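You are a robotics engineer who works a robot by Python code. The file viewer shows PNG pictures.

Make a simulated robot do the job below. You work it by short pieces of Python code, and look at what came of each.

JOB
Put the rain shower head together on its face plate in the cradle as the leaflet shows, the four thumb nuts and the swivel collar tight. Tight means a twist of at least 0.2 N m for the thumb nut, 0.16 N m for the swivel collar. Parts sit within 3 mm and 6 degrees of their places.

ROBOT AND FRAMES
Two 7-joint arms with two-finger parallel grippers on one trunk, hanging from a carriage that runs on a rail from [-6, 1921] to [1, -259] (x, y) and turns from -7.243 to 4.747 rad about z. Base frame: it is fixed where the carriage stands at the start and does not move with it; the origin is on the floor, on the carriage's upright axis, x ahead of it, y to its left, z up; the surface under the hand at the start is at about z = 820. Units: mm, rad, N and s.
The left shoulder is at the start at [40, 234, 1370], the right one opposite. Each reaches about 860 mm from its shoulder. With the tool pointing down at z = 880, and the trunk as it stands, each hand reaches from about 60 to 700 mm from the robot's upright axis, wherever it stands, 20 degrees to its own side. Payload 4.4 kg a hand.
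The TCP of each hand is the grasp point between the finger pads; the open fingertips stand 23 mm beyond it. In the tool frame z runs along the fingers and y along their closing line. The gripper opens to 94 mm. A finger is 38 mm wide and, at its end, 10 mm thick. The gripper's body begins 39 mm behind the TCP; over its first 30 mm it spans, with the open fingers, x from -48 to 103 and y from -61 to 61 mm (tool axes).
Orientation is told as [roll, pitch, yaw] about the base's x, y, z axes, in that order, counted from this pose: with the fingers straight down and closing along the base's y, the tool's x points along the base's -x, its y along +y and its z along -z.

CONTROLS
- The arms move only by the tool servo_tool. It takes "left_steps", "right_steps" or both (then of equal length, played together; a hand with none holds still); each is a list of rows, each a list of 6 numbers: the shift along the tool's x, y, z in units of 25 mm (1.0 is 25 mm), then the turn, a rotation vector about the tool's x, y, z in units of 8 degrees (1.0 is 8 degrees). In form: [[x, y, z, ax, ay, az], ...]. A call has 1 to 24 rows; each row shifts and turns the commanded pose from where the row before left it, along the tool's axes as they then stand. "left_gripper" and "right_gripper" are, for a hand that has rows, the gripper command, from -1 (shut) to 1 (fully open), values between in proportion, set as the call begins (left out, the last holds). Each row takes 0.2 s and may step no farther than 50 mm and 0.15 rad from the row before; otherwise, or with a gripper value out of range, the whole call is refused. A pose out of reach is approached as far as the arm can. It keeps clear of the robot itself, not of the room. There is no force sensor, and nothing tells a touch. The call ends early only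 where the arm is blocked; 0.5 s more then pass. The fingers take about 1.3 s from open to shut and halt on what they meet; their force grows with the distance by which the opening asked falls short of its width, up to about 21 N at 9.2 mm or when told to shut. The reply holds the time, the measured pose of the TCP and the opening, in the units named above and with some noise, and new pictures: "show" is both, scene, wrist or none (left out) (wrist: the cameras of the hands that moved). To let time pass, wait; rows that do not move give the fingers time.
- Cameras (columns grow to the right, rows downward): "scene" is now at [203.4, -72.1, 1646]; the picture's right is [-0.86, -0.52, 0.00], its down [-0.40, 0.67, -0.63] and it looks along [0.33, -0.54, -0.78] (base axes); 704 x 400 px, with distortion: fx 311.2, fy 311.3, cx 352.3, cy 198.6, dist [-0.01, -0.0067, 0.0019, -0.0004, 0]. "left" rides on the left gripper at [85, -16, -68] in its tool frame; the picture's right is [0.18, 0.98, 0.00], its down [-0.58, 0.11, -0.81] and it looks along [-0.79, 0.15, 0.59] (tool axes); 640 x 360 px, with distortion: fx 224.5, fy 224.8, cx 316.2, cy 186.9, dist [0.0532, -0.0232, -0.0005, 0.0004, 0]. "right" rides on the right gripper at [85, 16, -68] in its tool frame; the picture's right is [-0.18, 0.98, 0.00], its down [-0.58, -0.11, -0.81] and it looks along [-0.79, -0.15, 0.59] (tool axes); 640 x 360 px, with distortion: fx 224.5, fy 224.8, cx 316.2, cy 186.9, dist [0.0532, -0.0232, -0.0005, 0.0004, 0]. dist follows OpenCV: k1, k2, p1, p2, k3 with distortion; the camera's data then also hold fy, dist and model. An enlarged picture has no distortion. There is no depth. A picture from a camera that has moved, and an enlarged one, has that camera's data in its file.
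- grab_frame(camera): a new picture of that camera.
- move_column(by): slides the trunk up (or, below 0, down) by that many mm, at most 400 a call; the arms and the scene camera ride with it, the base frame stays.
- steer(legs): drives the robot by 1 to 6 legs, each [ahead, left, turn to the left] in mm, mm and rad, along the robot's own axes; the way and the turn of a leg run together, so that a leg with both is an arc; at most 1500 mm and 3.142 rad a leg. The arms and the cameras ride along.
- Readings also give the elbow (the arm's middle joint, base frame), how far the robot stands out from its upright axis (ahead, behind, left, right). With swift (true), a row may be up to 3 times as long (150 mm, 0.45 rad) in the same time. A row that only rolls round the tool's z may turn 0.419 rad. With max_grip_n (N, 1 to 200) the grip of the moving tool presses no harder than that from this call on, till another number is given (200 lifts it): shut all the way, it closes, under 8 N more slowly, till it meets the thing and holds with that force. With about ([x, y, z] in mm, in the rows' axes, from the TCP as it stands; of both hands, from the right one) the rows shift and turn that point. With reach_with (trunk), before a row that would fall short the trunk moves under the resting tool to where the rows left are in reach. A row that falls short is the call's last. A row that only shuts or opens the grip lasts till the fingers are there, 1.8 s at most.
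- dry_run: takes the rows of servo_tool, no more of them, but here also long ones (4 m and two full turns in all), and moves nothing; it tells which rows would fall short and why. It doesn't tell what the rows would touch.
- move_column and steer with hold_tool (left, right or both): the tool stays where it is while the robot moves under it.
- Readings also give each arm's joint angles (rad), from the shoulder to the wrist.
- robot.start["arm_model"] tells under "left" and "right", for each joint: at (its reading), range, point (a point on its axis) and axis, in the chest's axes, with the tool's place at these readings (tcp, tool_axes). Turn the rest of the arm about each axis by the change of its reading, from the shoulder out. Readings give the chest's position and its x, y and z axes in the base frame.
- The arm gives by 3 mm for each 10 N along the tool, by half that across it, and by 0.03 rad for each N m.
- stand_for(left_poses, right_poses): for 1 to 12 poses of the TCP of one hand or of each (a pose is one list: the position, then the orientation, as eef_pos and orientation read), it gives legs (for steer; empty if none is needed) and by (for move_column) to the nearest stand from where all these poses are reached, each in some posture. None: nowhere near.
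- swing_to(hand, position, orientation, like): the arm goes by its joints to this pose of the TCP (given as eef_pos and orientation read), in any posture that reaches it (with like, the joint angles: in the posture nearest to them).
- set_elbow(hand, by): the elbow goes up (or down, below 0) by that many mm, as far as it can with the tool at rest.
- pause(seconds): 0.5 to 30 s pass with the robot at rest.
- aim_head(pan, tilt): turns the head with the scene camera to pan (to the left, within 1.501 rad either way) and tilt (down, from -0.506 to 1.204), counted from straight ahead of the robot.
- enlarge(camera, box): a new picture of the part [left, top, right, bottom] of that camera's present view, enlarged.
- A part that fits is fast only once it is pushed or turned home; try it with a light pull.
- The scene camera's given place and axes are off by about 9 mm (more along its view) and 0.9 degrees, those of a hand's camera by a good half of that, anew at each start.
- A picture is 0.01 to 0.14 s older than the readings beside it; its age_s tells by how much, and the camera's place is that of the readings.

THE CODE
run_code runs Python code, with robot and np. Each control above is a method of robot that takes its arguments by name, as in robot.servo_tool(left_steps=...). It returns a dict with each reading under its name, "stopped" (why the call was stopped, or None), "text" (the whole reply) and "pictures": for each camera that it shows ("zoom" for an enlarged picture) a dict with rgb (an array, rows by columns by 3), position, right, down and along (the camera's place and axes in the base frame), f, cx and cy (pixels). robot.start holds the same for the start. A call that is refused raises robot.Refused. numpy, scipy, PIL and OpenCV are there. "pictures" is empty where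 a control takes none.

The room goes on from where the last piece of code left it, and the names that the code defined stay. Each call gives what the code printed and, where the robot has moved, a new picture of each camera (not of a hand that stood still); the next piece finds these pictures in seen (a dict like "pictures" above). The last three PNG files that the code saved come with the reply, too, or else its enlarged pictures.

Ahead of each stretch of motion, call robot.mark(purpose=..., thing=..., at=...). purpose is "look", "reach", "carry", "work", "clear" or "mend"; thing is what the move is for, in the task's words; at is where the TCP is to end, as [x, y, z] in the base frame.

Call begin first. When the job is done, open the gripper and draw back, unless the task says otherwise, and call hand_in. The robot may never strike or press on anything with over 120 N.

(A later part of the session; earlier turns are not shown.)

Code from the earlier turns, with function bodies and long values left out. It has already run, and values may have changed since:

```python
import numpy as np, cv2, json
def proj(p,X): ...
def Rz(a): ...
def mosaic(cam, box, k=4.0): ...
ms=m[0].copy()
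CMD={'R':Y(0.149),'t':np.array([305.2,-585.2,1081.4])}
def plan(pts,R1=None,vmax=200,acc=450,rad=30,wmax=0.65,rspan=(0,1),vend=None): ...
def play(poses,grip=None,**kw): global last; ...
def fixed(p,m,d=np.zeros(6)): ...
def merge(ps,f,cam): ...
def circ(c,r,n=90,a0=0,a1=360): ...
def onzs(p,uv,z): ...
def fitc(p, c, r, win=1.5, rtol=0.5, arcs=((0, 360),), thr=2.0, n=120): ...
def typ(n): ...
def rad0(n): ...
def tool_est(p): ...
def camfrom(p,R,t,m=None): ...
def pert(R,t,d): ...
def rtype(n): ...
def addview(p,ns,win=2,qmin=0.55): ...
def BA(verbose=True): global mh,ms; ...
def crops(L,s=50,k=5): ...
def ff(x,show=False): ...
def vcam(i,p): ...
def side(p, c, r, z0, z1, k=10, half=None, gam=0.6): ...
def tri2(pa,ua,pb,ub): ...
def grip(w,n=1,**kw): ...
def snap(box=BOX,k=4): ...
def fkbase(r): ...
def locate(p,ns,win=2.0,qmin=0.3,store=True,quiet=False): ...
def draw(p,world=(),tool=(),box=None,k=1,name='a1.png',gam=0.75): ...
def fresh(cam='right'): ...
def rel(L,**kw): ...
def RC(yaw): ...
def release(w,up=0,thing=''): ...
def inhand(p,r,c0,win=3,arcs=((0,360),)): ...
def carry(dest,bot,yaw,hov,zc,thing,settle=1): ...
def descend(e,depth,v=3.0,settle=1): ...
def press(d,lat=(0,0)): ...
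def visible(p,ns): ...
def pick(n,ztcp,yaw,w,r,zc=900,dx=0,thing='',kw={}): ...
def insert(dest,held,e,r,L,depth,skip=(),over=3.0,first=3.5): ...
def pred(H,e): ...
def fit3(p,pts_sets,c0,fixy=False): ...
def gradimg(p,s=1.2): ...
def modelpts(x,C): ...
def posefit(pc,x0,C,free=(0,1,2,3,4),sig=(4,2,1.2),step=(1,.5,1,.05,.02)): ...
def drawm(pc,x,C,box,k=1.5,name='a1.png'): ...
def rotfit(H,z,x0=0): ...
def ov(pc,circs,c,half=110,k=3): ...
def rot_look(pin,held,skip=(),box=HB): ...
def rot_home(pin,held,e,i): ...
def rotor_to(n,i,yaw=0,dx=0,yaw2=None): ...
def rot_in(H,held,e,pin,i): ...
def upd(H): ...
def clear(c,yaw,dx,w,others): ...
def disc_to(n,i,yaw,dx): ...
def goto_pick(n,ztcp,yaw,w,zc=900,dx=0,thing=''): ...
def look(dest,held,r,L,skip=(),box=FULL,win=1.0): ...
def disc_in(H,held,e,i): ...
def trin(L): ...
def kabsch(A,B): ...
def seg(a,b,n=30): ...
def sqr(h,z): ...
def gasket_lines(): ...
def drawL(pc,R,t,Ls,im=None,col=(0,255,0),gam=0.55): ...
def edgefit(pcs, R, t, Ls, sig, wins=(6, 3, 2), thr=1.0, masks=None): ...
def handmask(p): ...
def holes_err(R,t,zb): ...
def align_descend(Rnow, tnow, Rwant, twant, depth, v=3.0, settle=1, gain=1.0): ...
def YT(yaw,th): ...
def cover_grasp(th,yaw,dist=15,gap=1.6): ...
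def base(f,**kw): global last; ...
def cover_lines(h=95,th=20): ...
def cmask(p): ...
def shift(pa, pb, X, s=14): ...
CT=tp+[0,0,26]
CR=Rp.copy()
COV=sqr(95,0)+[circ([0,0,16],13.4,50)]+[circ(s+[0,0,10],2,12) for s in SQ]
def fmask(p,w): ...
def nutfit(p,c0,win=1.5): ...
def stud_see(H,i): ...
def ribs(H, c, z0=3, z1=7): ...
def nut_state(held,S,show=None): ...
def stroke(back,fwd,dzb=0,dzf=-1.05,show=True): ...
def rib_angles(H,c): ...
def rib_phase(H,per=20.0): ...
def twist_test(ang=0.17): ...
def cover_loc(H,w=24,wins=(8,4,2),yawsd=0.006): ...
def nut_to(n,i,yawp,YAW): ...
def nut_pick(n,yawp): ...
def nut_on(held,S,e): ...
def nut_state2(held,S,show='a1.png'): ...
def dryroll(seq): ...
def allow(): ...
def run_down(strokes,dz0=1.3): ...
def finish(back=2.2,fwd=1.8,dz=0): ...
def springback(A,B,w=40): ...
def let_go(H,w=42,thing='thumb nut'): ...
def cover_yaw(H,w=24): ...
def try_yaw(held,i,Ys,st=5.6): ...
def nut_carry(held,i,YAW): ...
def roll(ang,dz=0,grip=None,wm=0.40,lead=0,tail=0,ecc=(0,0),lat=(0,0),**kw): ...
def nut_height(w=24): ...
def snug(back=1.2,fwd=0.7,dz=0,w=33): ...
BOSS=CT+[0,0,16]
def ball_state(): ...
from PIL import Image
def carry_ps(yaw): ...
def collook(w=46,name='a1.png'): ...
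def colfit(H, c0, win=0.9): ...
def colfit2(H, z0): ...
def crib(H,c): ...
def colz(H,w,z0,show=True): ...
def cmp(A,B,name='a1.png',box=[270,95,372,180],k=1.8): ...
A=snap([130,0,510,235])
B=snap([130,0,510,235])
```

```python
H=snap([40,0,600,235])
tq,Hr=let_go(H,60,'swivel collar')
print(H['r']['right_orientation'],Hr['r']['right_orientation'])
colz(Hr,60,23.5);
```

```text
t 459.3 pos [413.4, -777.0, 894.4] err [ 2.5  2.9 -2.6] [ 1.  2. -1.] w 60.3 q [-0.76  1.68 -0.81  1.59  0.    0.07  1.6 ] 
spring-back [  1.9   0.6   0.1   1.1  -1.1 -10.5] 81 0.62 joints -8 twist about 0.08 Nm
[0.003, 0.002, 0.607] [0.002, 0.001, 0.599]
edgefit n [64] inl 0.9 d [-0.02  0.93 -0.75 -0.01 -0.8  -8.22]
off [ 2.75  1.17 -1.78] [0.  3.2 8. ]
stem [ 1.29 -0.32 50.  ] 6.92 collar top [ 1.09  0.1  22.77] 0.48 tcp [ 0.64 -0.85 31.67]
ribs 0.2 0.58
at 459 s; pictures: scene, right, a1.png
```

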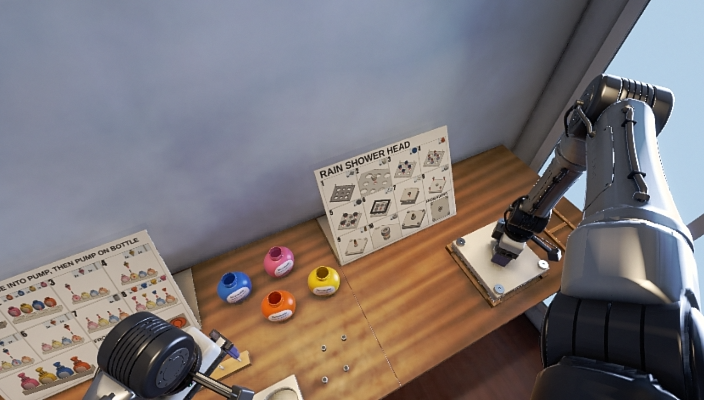

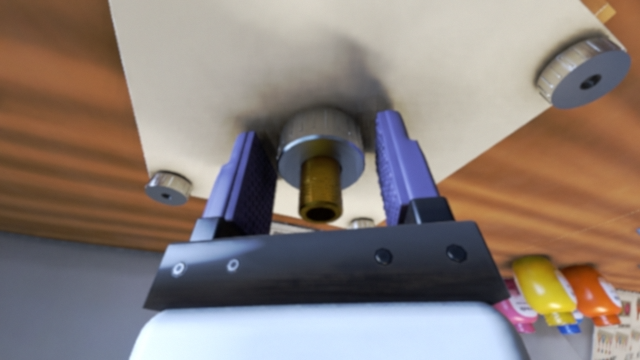

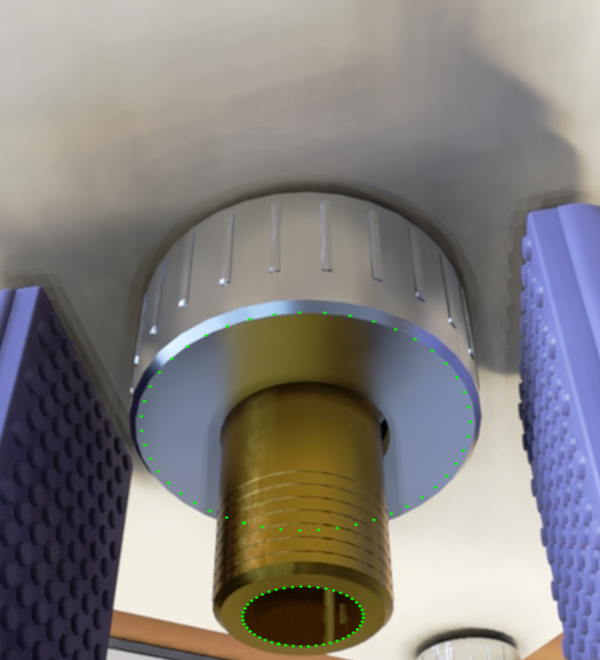

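```python
robot.mark(purpose='work',thing='swivel collar',at=[413.5,-777.3,894.4])
play([(CMD['R'],CMD['t']+[0.2,0.4,0])],0,max_grip_n=14)
A=snap([130,0,510,235]);colz(A,46,23.5,False)
roll(0.2,0,grip=0,wm=0.06,tail=1,max_grip_n=14)
H=snap([40,0,600,235]);colz(H,46,23.5,False);cmp(A,H)
```

```text
t 460.4 pos [413.3, -776.5, 894.7] err [ 2.2  3.  -2.3] [-1.  1. -1.] w 44.9 q [-0.76  1.68 -0.81  1.59  0.01  0.06  1.6 ] 
edgefit n [48] inl 0.89 d [ 0.21  0.95 -1.19 -0.04 -0.74 -7.55]
off [ 1.27  1.11 -1.51] [-1.1  2.6  7.2]
stem [ 0.43 -0.3  50.  ] 6.92 collar top [ 0.14  0.33 22.92] 0.56 tcp [-0.65 -0.51 31.94]
ribs 14.7 0.54
t 461.7 pos [412.9, -776.5, 894.2] err [ 1.8  3.  -2.8] [-0. -0. 12.] w 45.5 q [-0.78  1.69 -0.8   1.59  0.1   0.06  1.7 ] 
edgefit n [49] inl 0.78 d [-0.    0.45 -0.23  0.12  8.18  2.89]
off [ 1.77  2.05 -2.04] [-1.3 -8.3 10. ]
stem [-0.17  0.2  50.  ] 6.89 collar top [-0.28  0.63 23.33] 0.66 tcp [-0.14  0.43 31.41]
ribs 4.5 0.66
[-0.59  0.1   8.5 ] 0.54 0.52
[-0.47  0.04  8.5 ] 0.57 4.67
at 462 s; pictures: scene, right, a1.png
```

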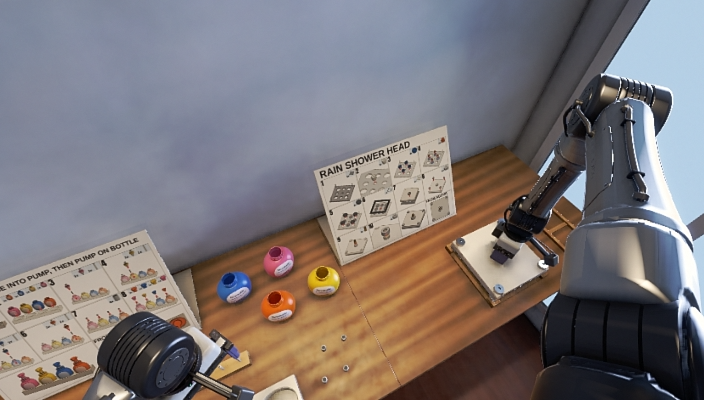

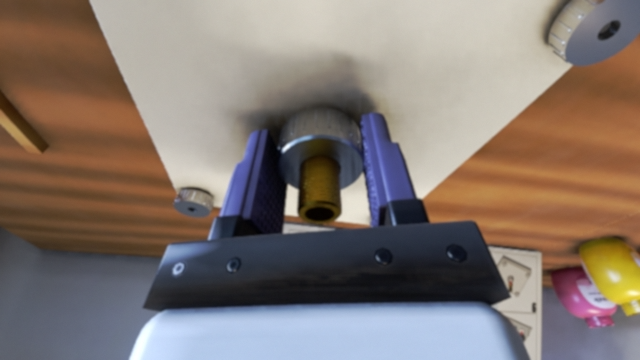

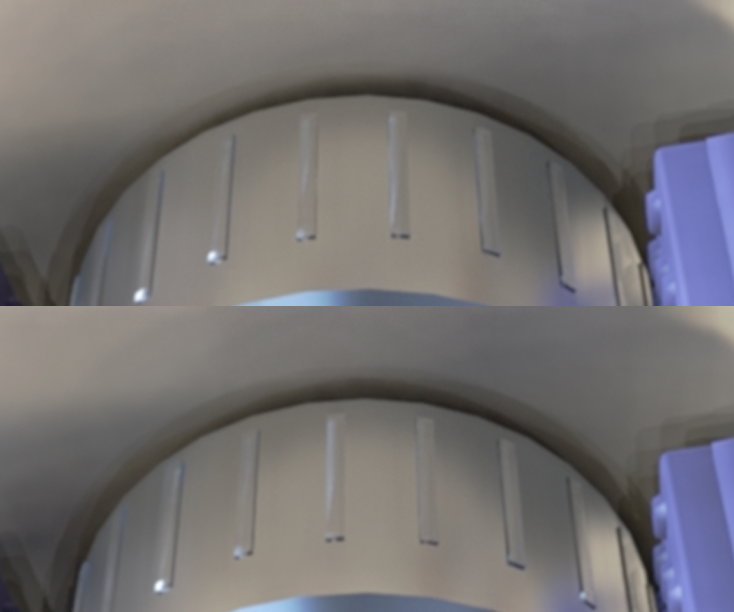

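```python
robot.mark(purpose='clear',thing='swivel collar',at=[413.0,-777.0,1040.0])
grip(94,max_grip_n=200)
Hr=snap([40,0,600,235]);springback(H,Hr,94)
ps=plan([CMD['t']+[0,0,146]],vmax=180);play(ps+[ps[-1]])
F=snap([150,0,490,200])
R2,t2=cover_loc(F,94)
pc=camfrom(F,R2,t2)
fs=fitc(pc,BOSS+[0,0,34],6.9,2.5,0.3);print('stem',(fs['c']-CT).round(2),round(fs['r'],2),fs['q'])
fc=fitc(pc,CT+[0,0,23],21.5,1.5,0.4);print('collar',(fc['c']-CT).round(2),round(fc['r'],2),fc['q'])
draw(F,name='a1.png')
S=mosaic('scene',[435,205,565,312],6)
Image.fromarray((255*(S['rgb']/255.)**0.8).astype(np.uint8)).save('a2.png')
```

```text
t 462.9 pos [412.9, -776.4, 894.1] err [ 1.8  3.1 -2.9] [ 0. -1.  1.] w 93.8 q [-0.78  1.69 -0.8   1.59  0.1   0.06  1.7 ] 
spring-back [  0.1   0.1  -0.    0.4   1.4 -10.8] 63 0.58 joints -11 twist about -0.01 Nm
t 464.5 pos [413.2, -777.2, 1041.2] err [ 2.1  2.3 -1.8] [-1. -1.  1.] w 93.8 q [-0.22  2.05 -1.37  1.89  0.28  0.15  1.54] 
edgefit n [120] inl 0.75 d [ 0.24 -7.38 -1.38 40.22 -1.06 -8.99]
off [ 2.03  9.32 -0.92] [-41.7   0.2  10.5]
stem [ 1.37  3.11 50.  ] 6.88 1.0
collar [ 0.68  0.58 23.  ] 21.43 0.44166666666666665
at 465 s; pictures: scene, right, a1.png, a2.png
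```

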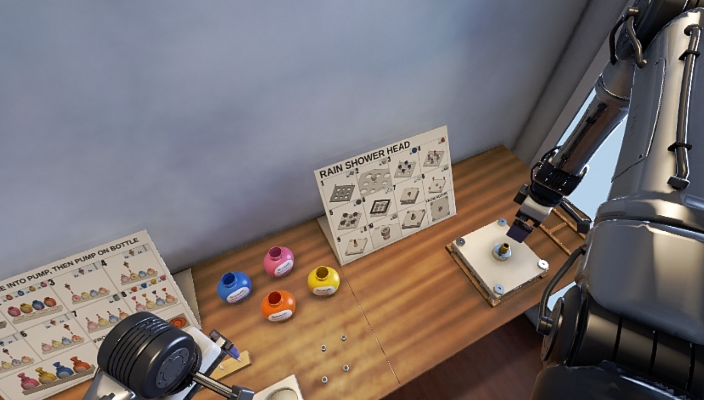

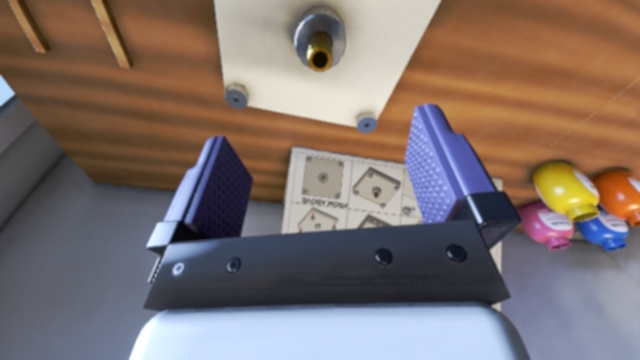

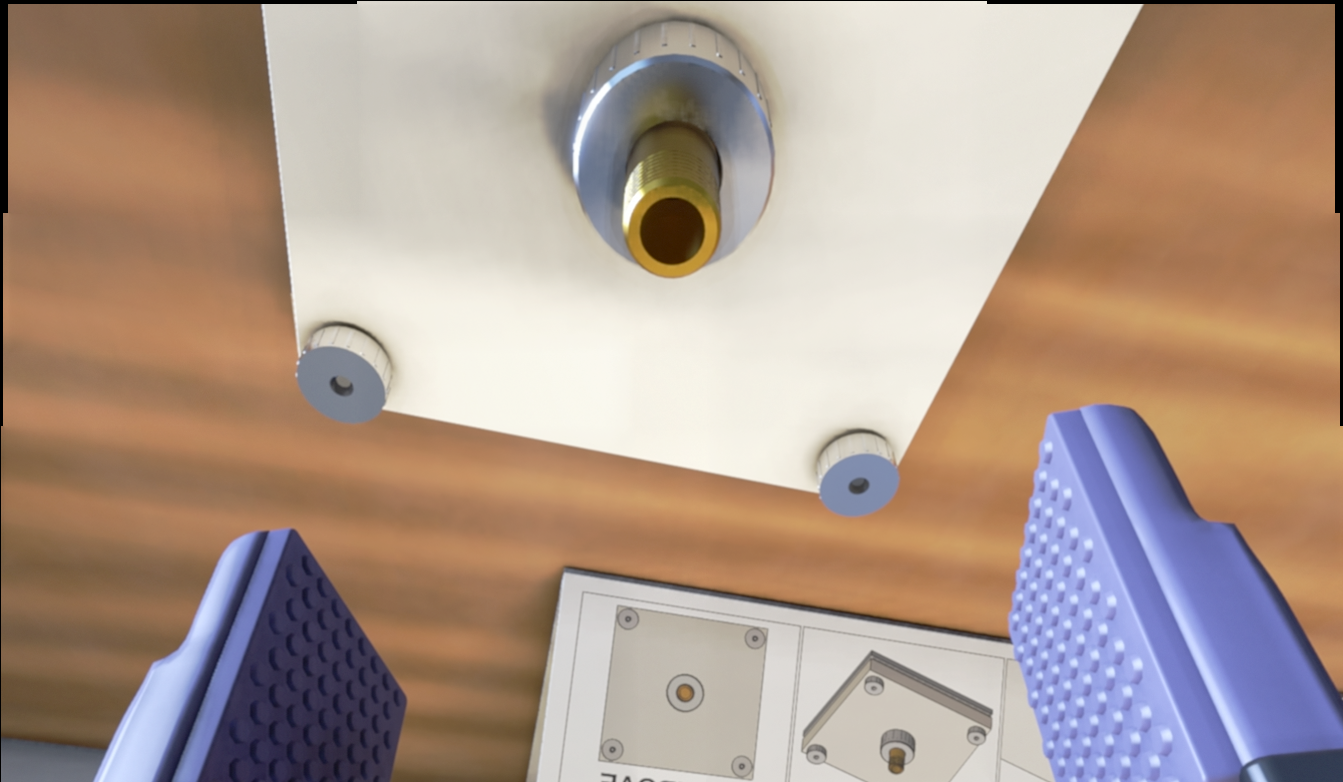

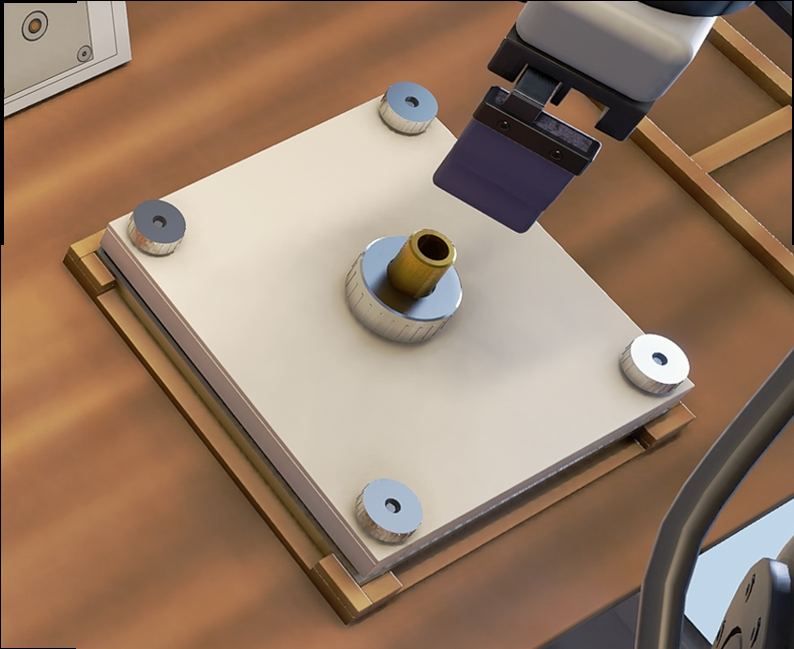

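```python
R,t=tool_est(F);ph=camfrom(F,R,t);Sf=fixed(S,ms)
for nm,p in(('hand',ph),('scene',Sf)):
    fs=fitc(p,BOSS+[0,0,34],6.9,3.5,0.3);fc=fitc(p,CT+[0,0,22],22.5,3.0,0.3,arcs=((0,360),))
    print(nm,'stem',(fs['c']-CT).round(2),round(fs['r'],2),round(fs['q'],2),'collar',(fc['c']-CT).round(2),round(fc['r'],2),round(fc['q'],2))
    for sx,sy in((1,1),(1,-1),(-1,-1),(-1,1)):
        c_=CT+CR@np.array([80*sx,80*sy,13.])
        uv=proj(p,c_)[0]
        if 20<uv[0]<p['rgb'].shape[1]-20 and 20<uv[1]<p['rgb'].shape[0]-20:
            f=fitc(p,c_,12.5,3,0.3);print('  nut',sx,sy,(f['c']-c_).round(2),round(f['r'],2),round(f['q'],2))
Ra,ta=edgefit([Sf],np.eye(3),CT,[L@CR.T for L in COV[:4]],np.r_[2,2,.2,.001,.001,.03],wins=(8,4,2))
O=mosaic('scene',[190,110,600,400],3)
Image.fromarray((255*(O['rgb']/255.)**0.8).astype(np.uint8)).save('a1.png')
```

```text
hand stem [ 1.27  0.73 50.  ] 6.85 1.0 collar [ 1.34  1.12 22.  ] 22.95 0.7
  nut 1 1 [1.36 0.38 0.  ] 12.42 0.94
  nut 1 -1 [0.25 0.73 0.  ] 12.38 0.95
scene stem [ 0.08 -0.28 50.  ] 6.9 1.0 collar [ 0.16 -1.09 22.  ] 21.97 0.68
  nut 1 1 [ 0.26 -0.31  0.  ] 12.43 0.95
  nut 1 -1 [-0.83 -0.61  0.  ] 12.46 0.93
  nut -1 -1 [-0.9   0.44  0.  ] 12.57 1.0
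  nut -1 1 [0.12 0.74 0.  ] 12.49 0.99
edgefit n [213] inl 0.94 d [-0.25  0.25  0.02 -2.55  0.05 -8.72]
at 465 s; pictures: a1.png
```

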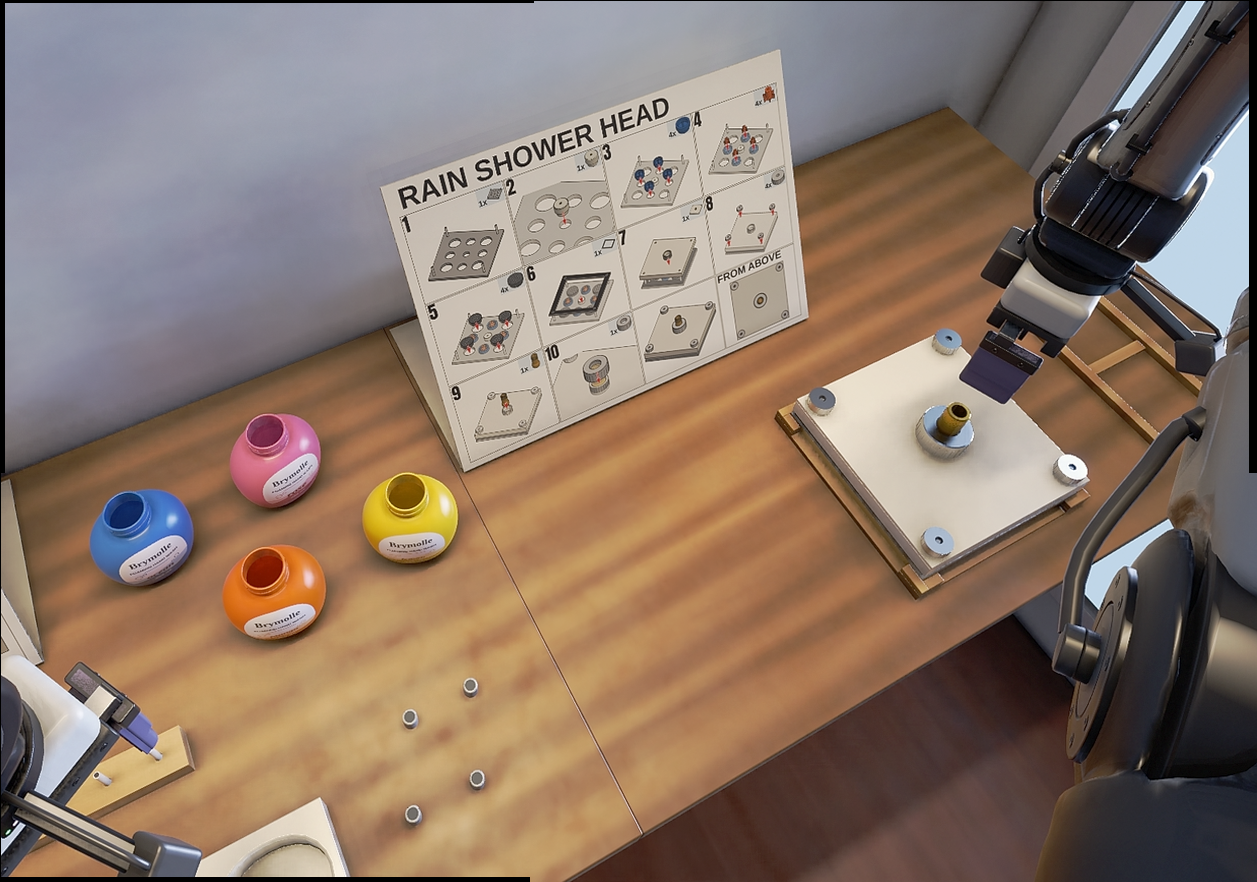

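Request:
hand_in()

```text
Handed in.
```

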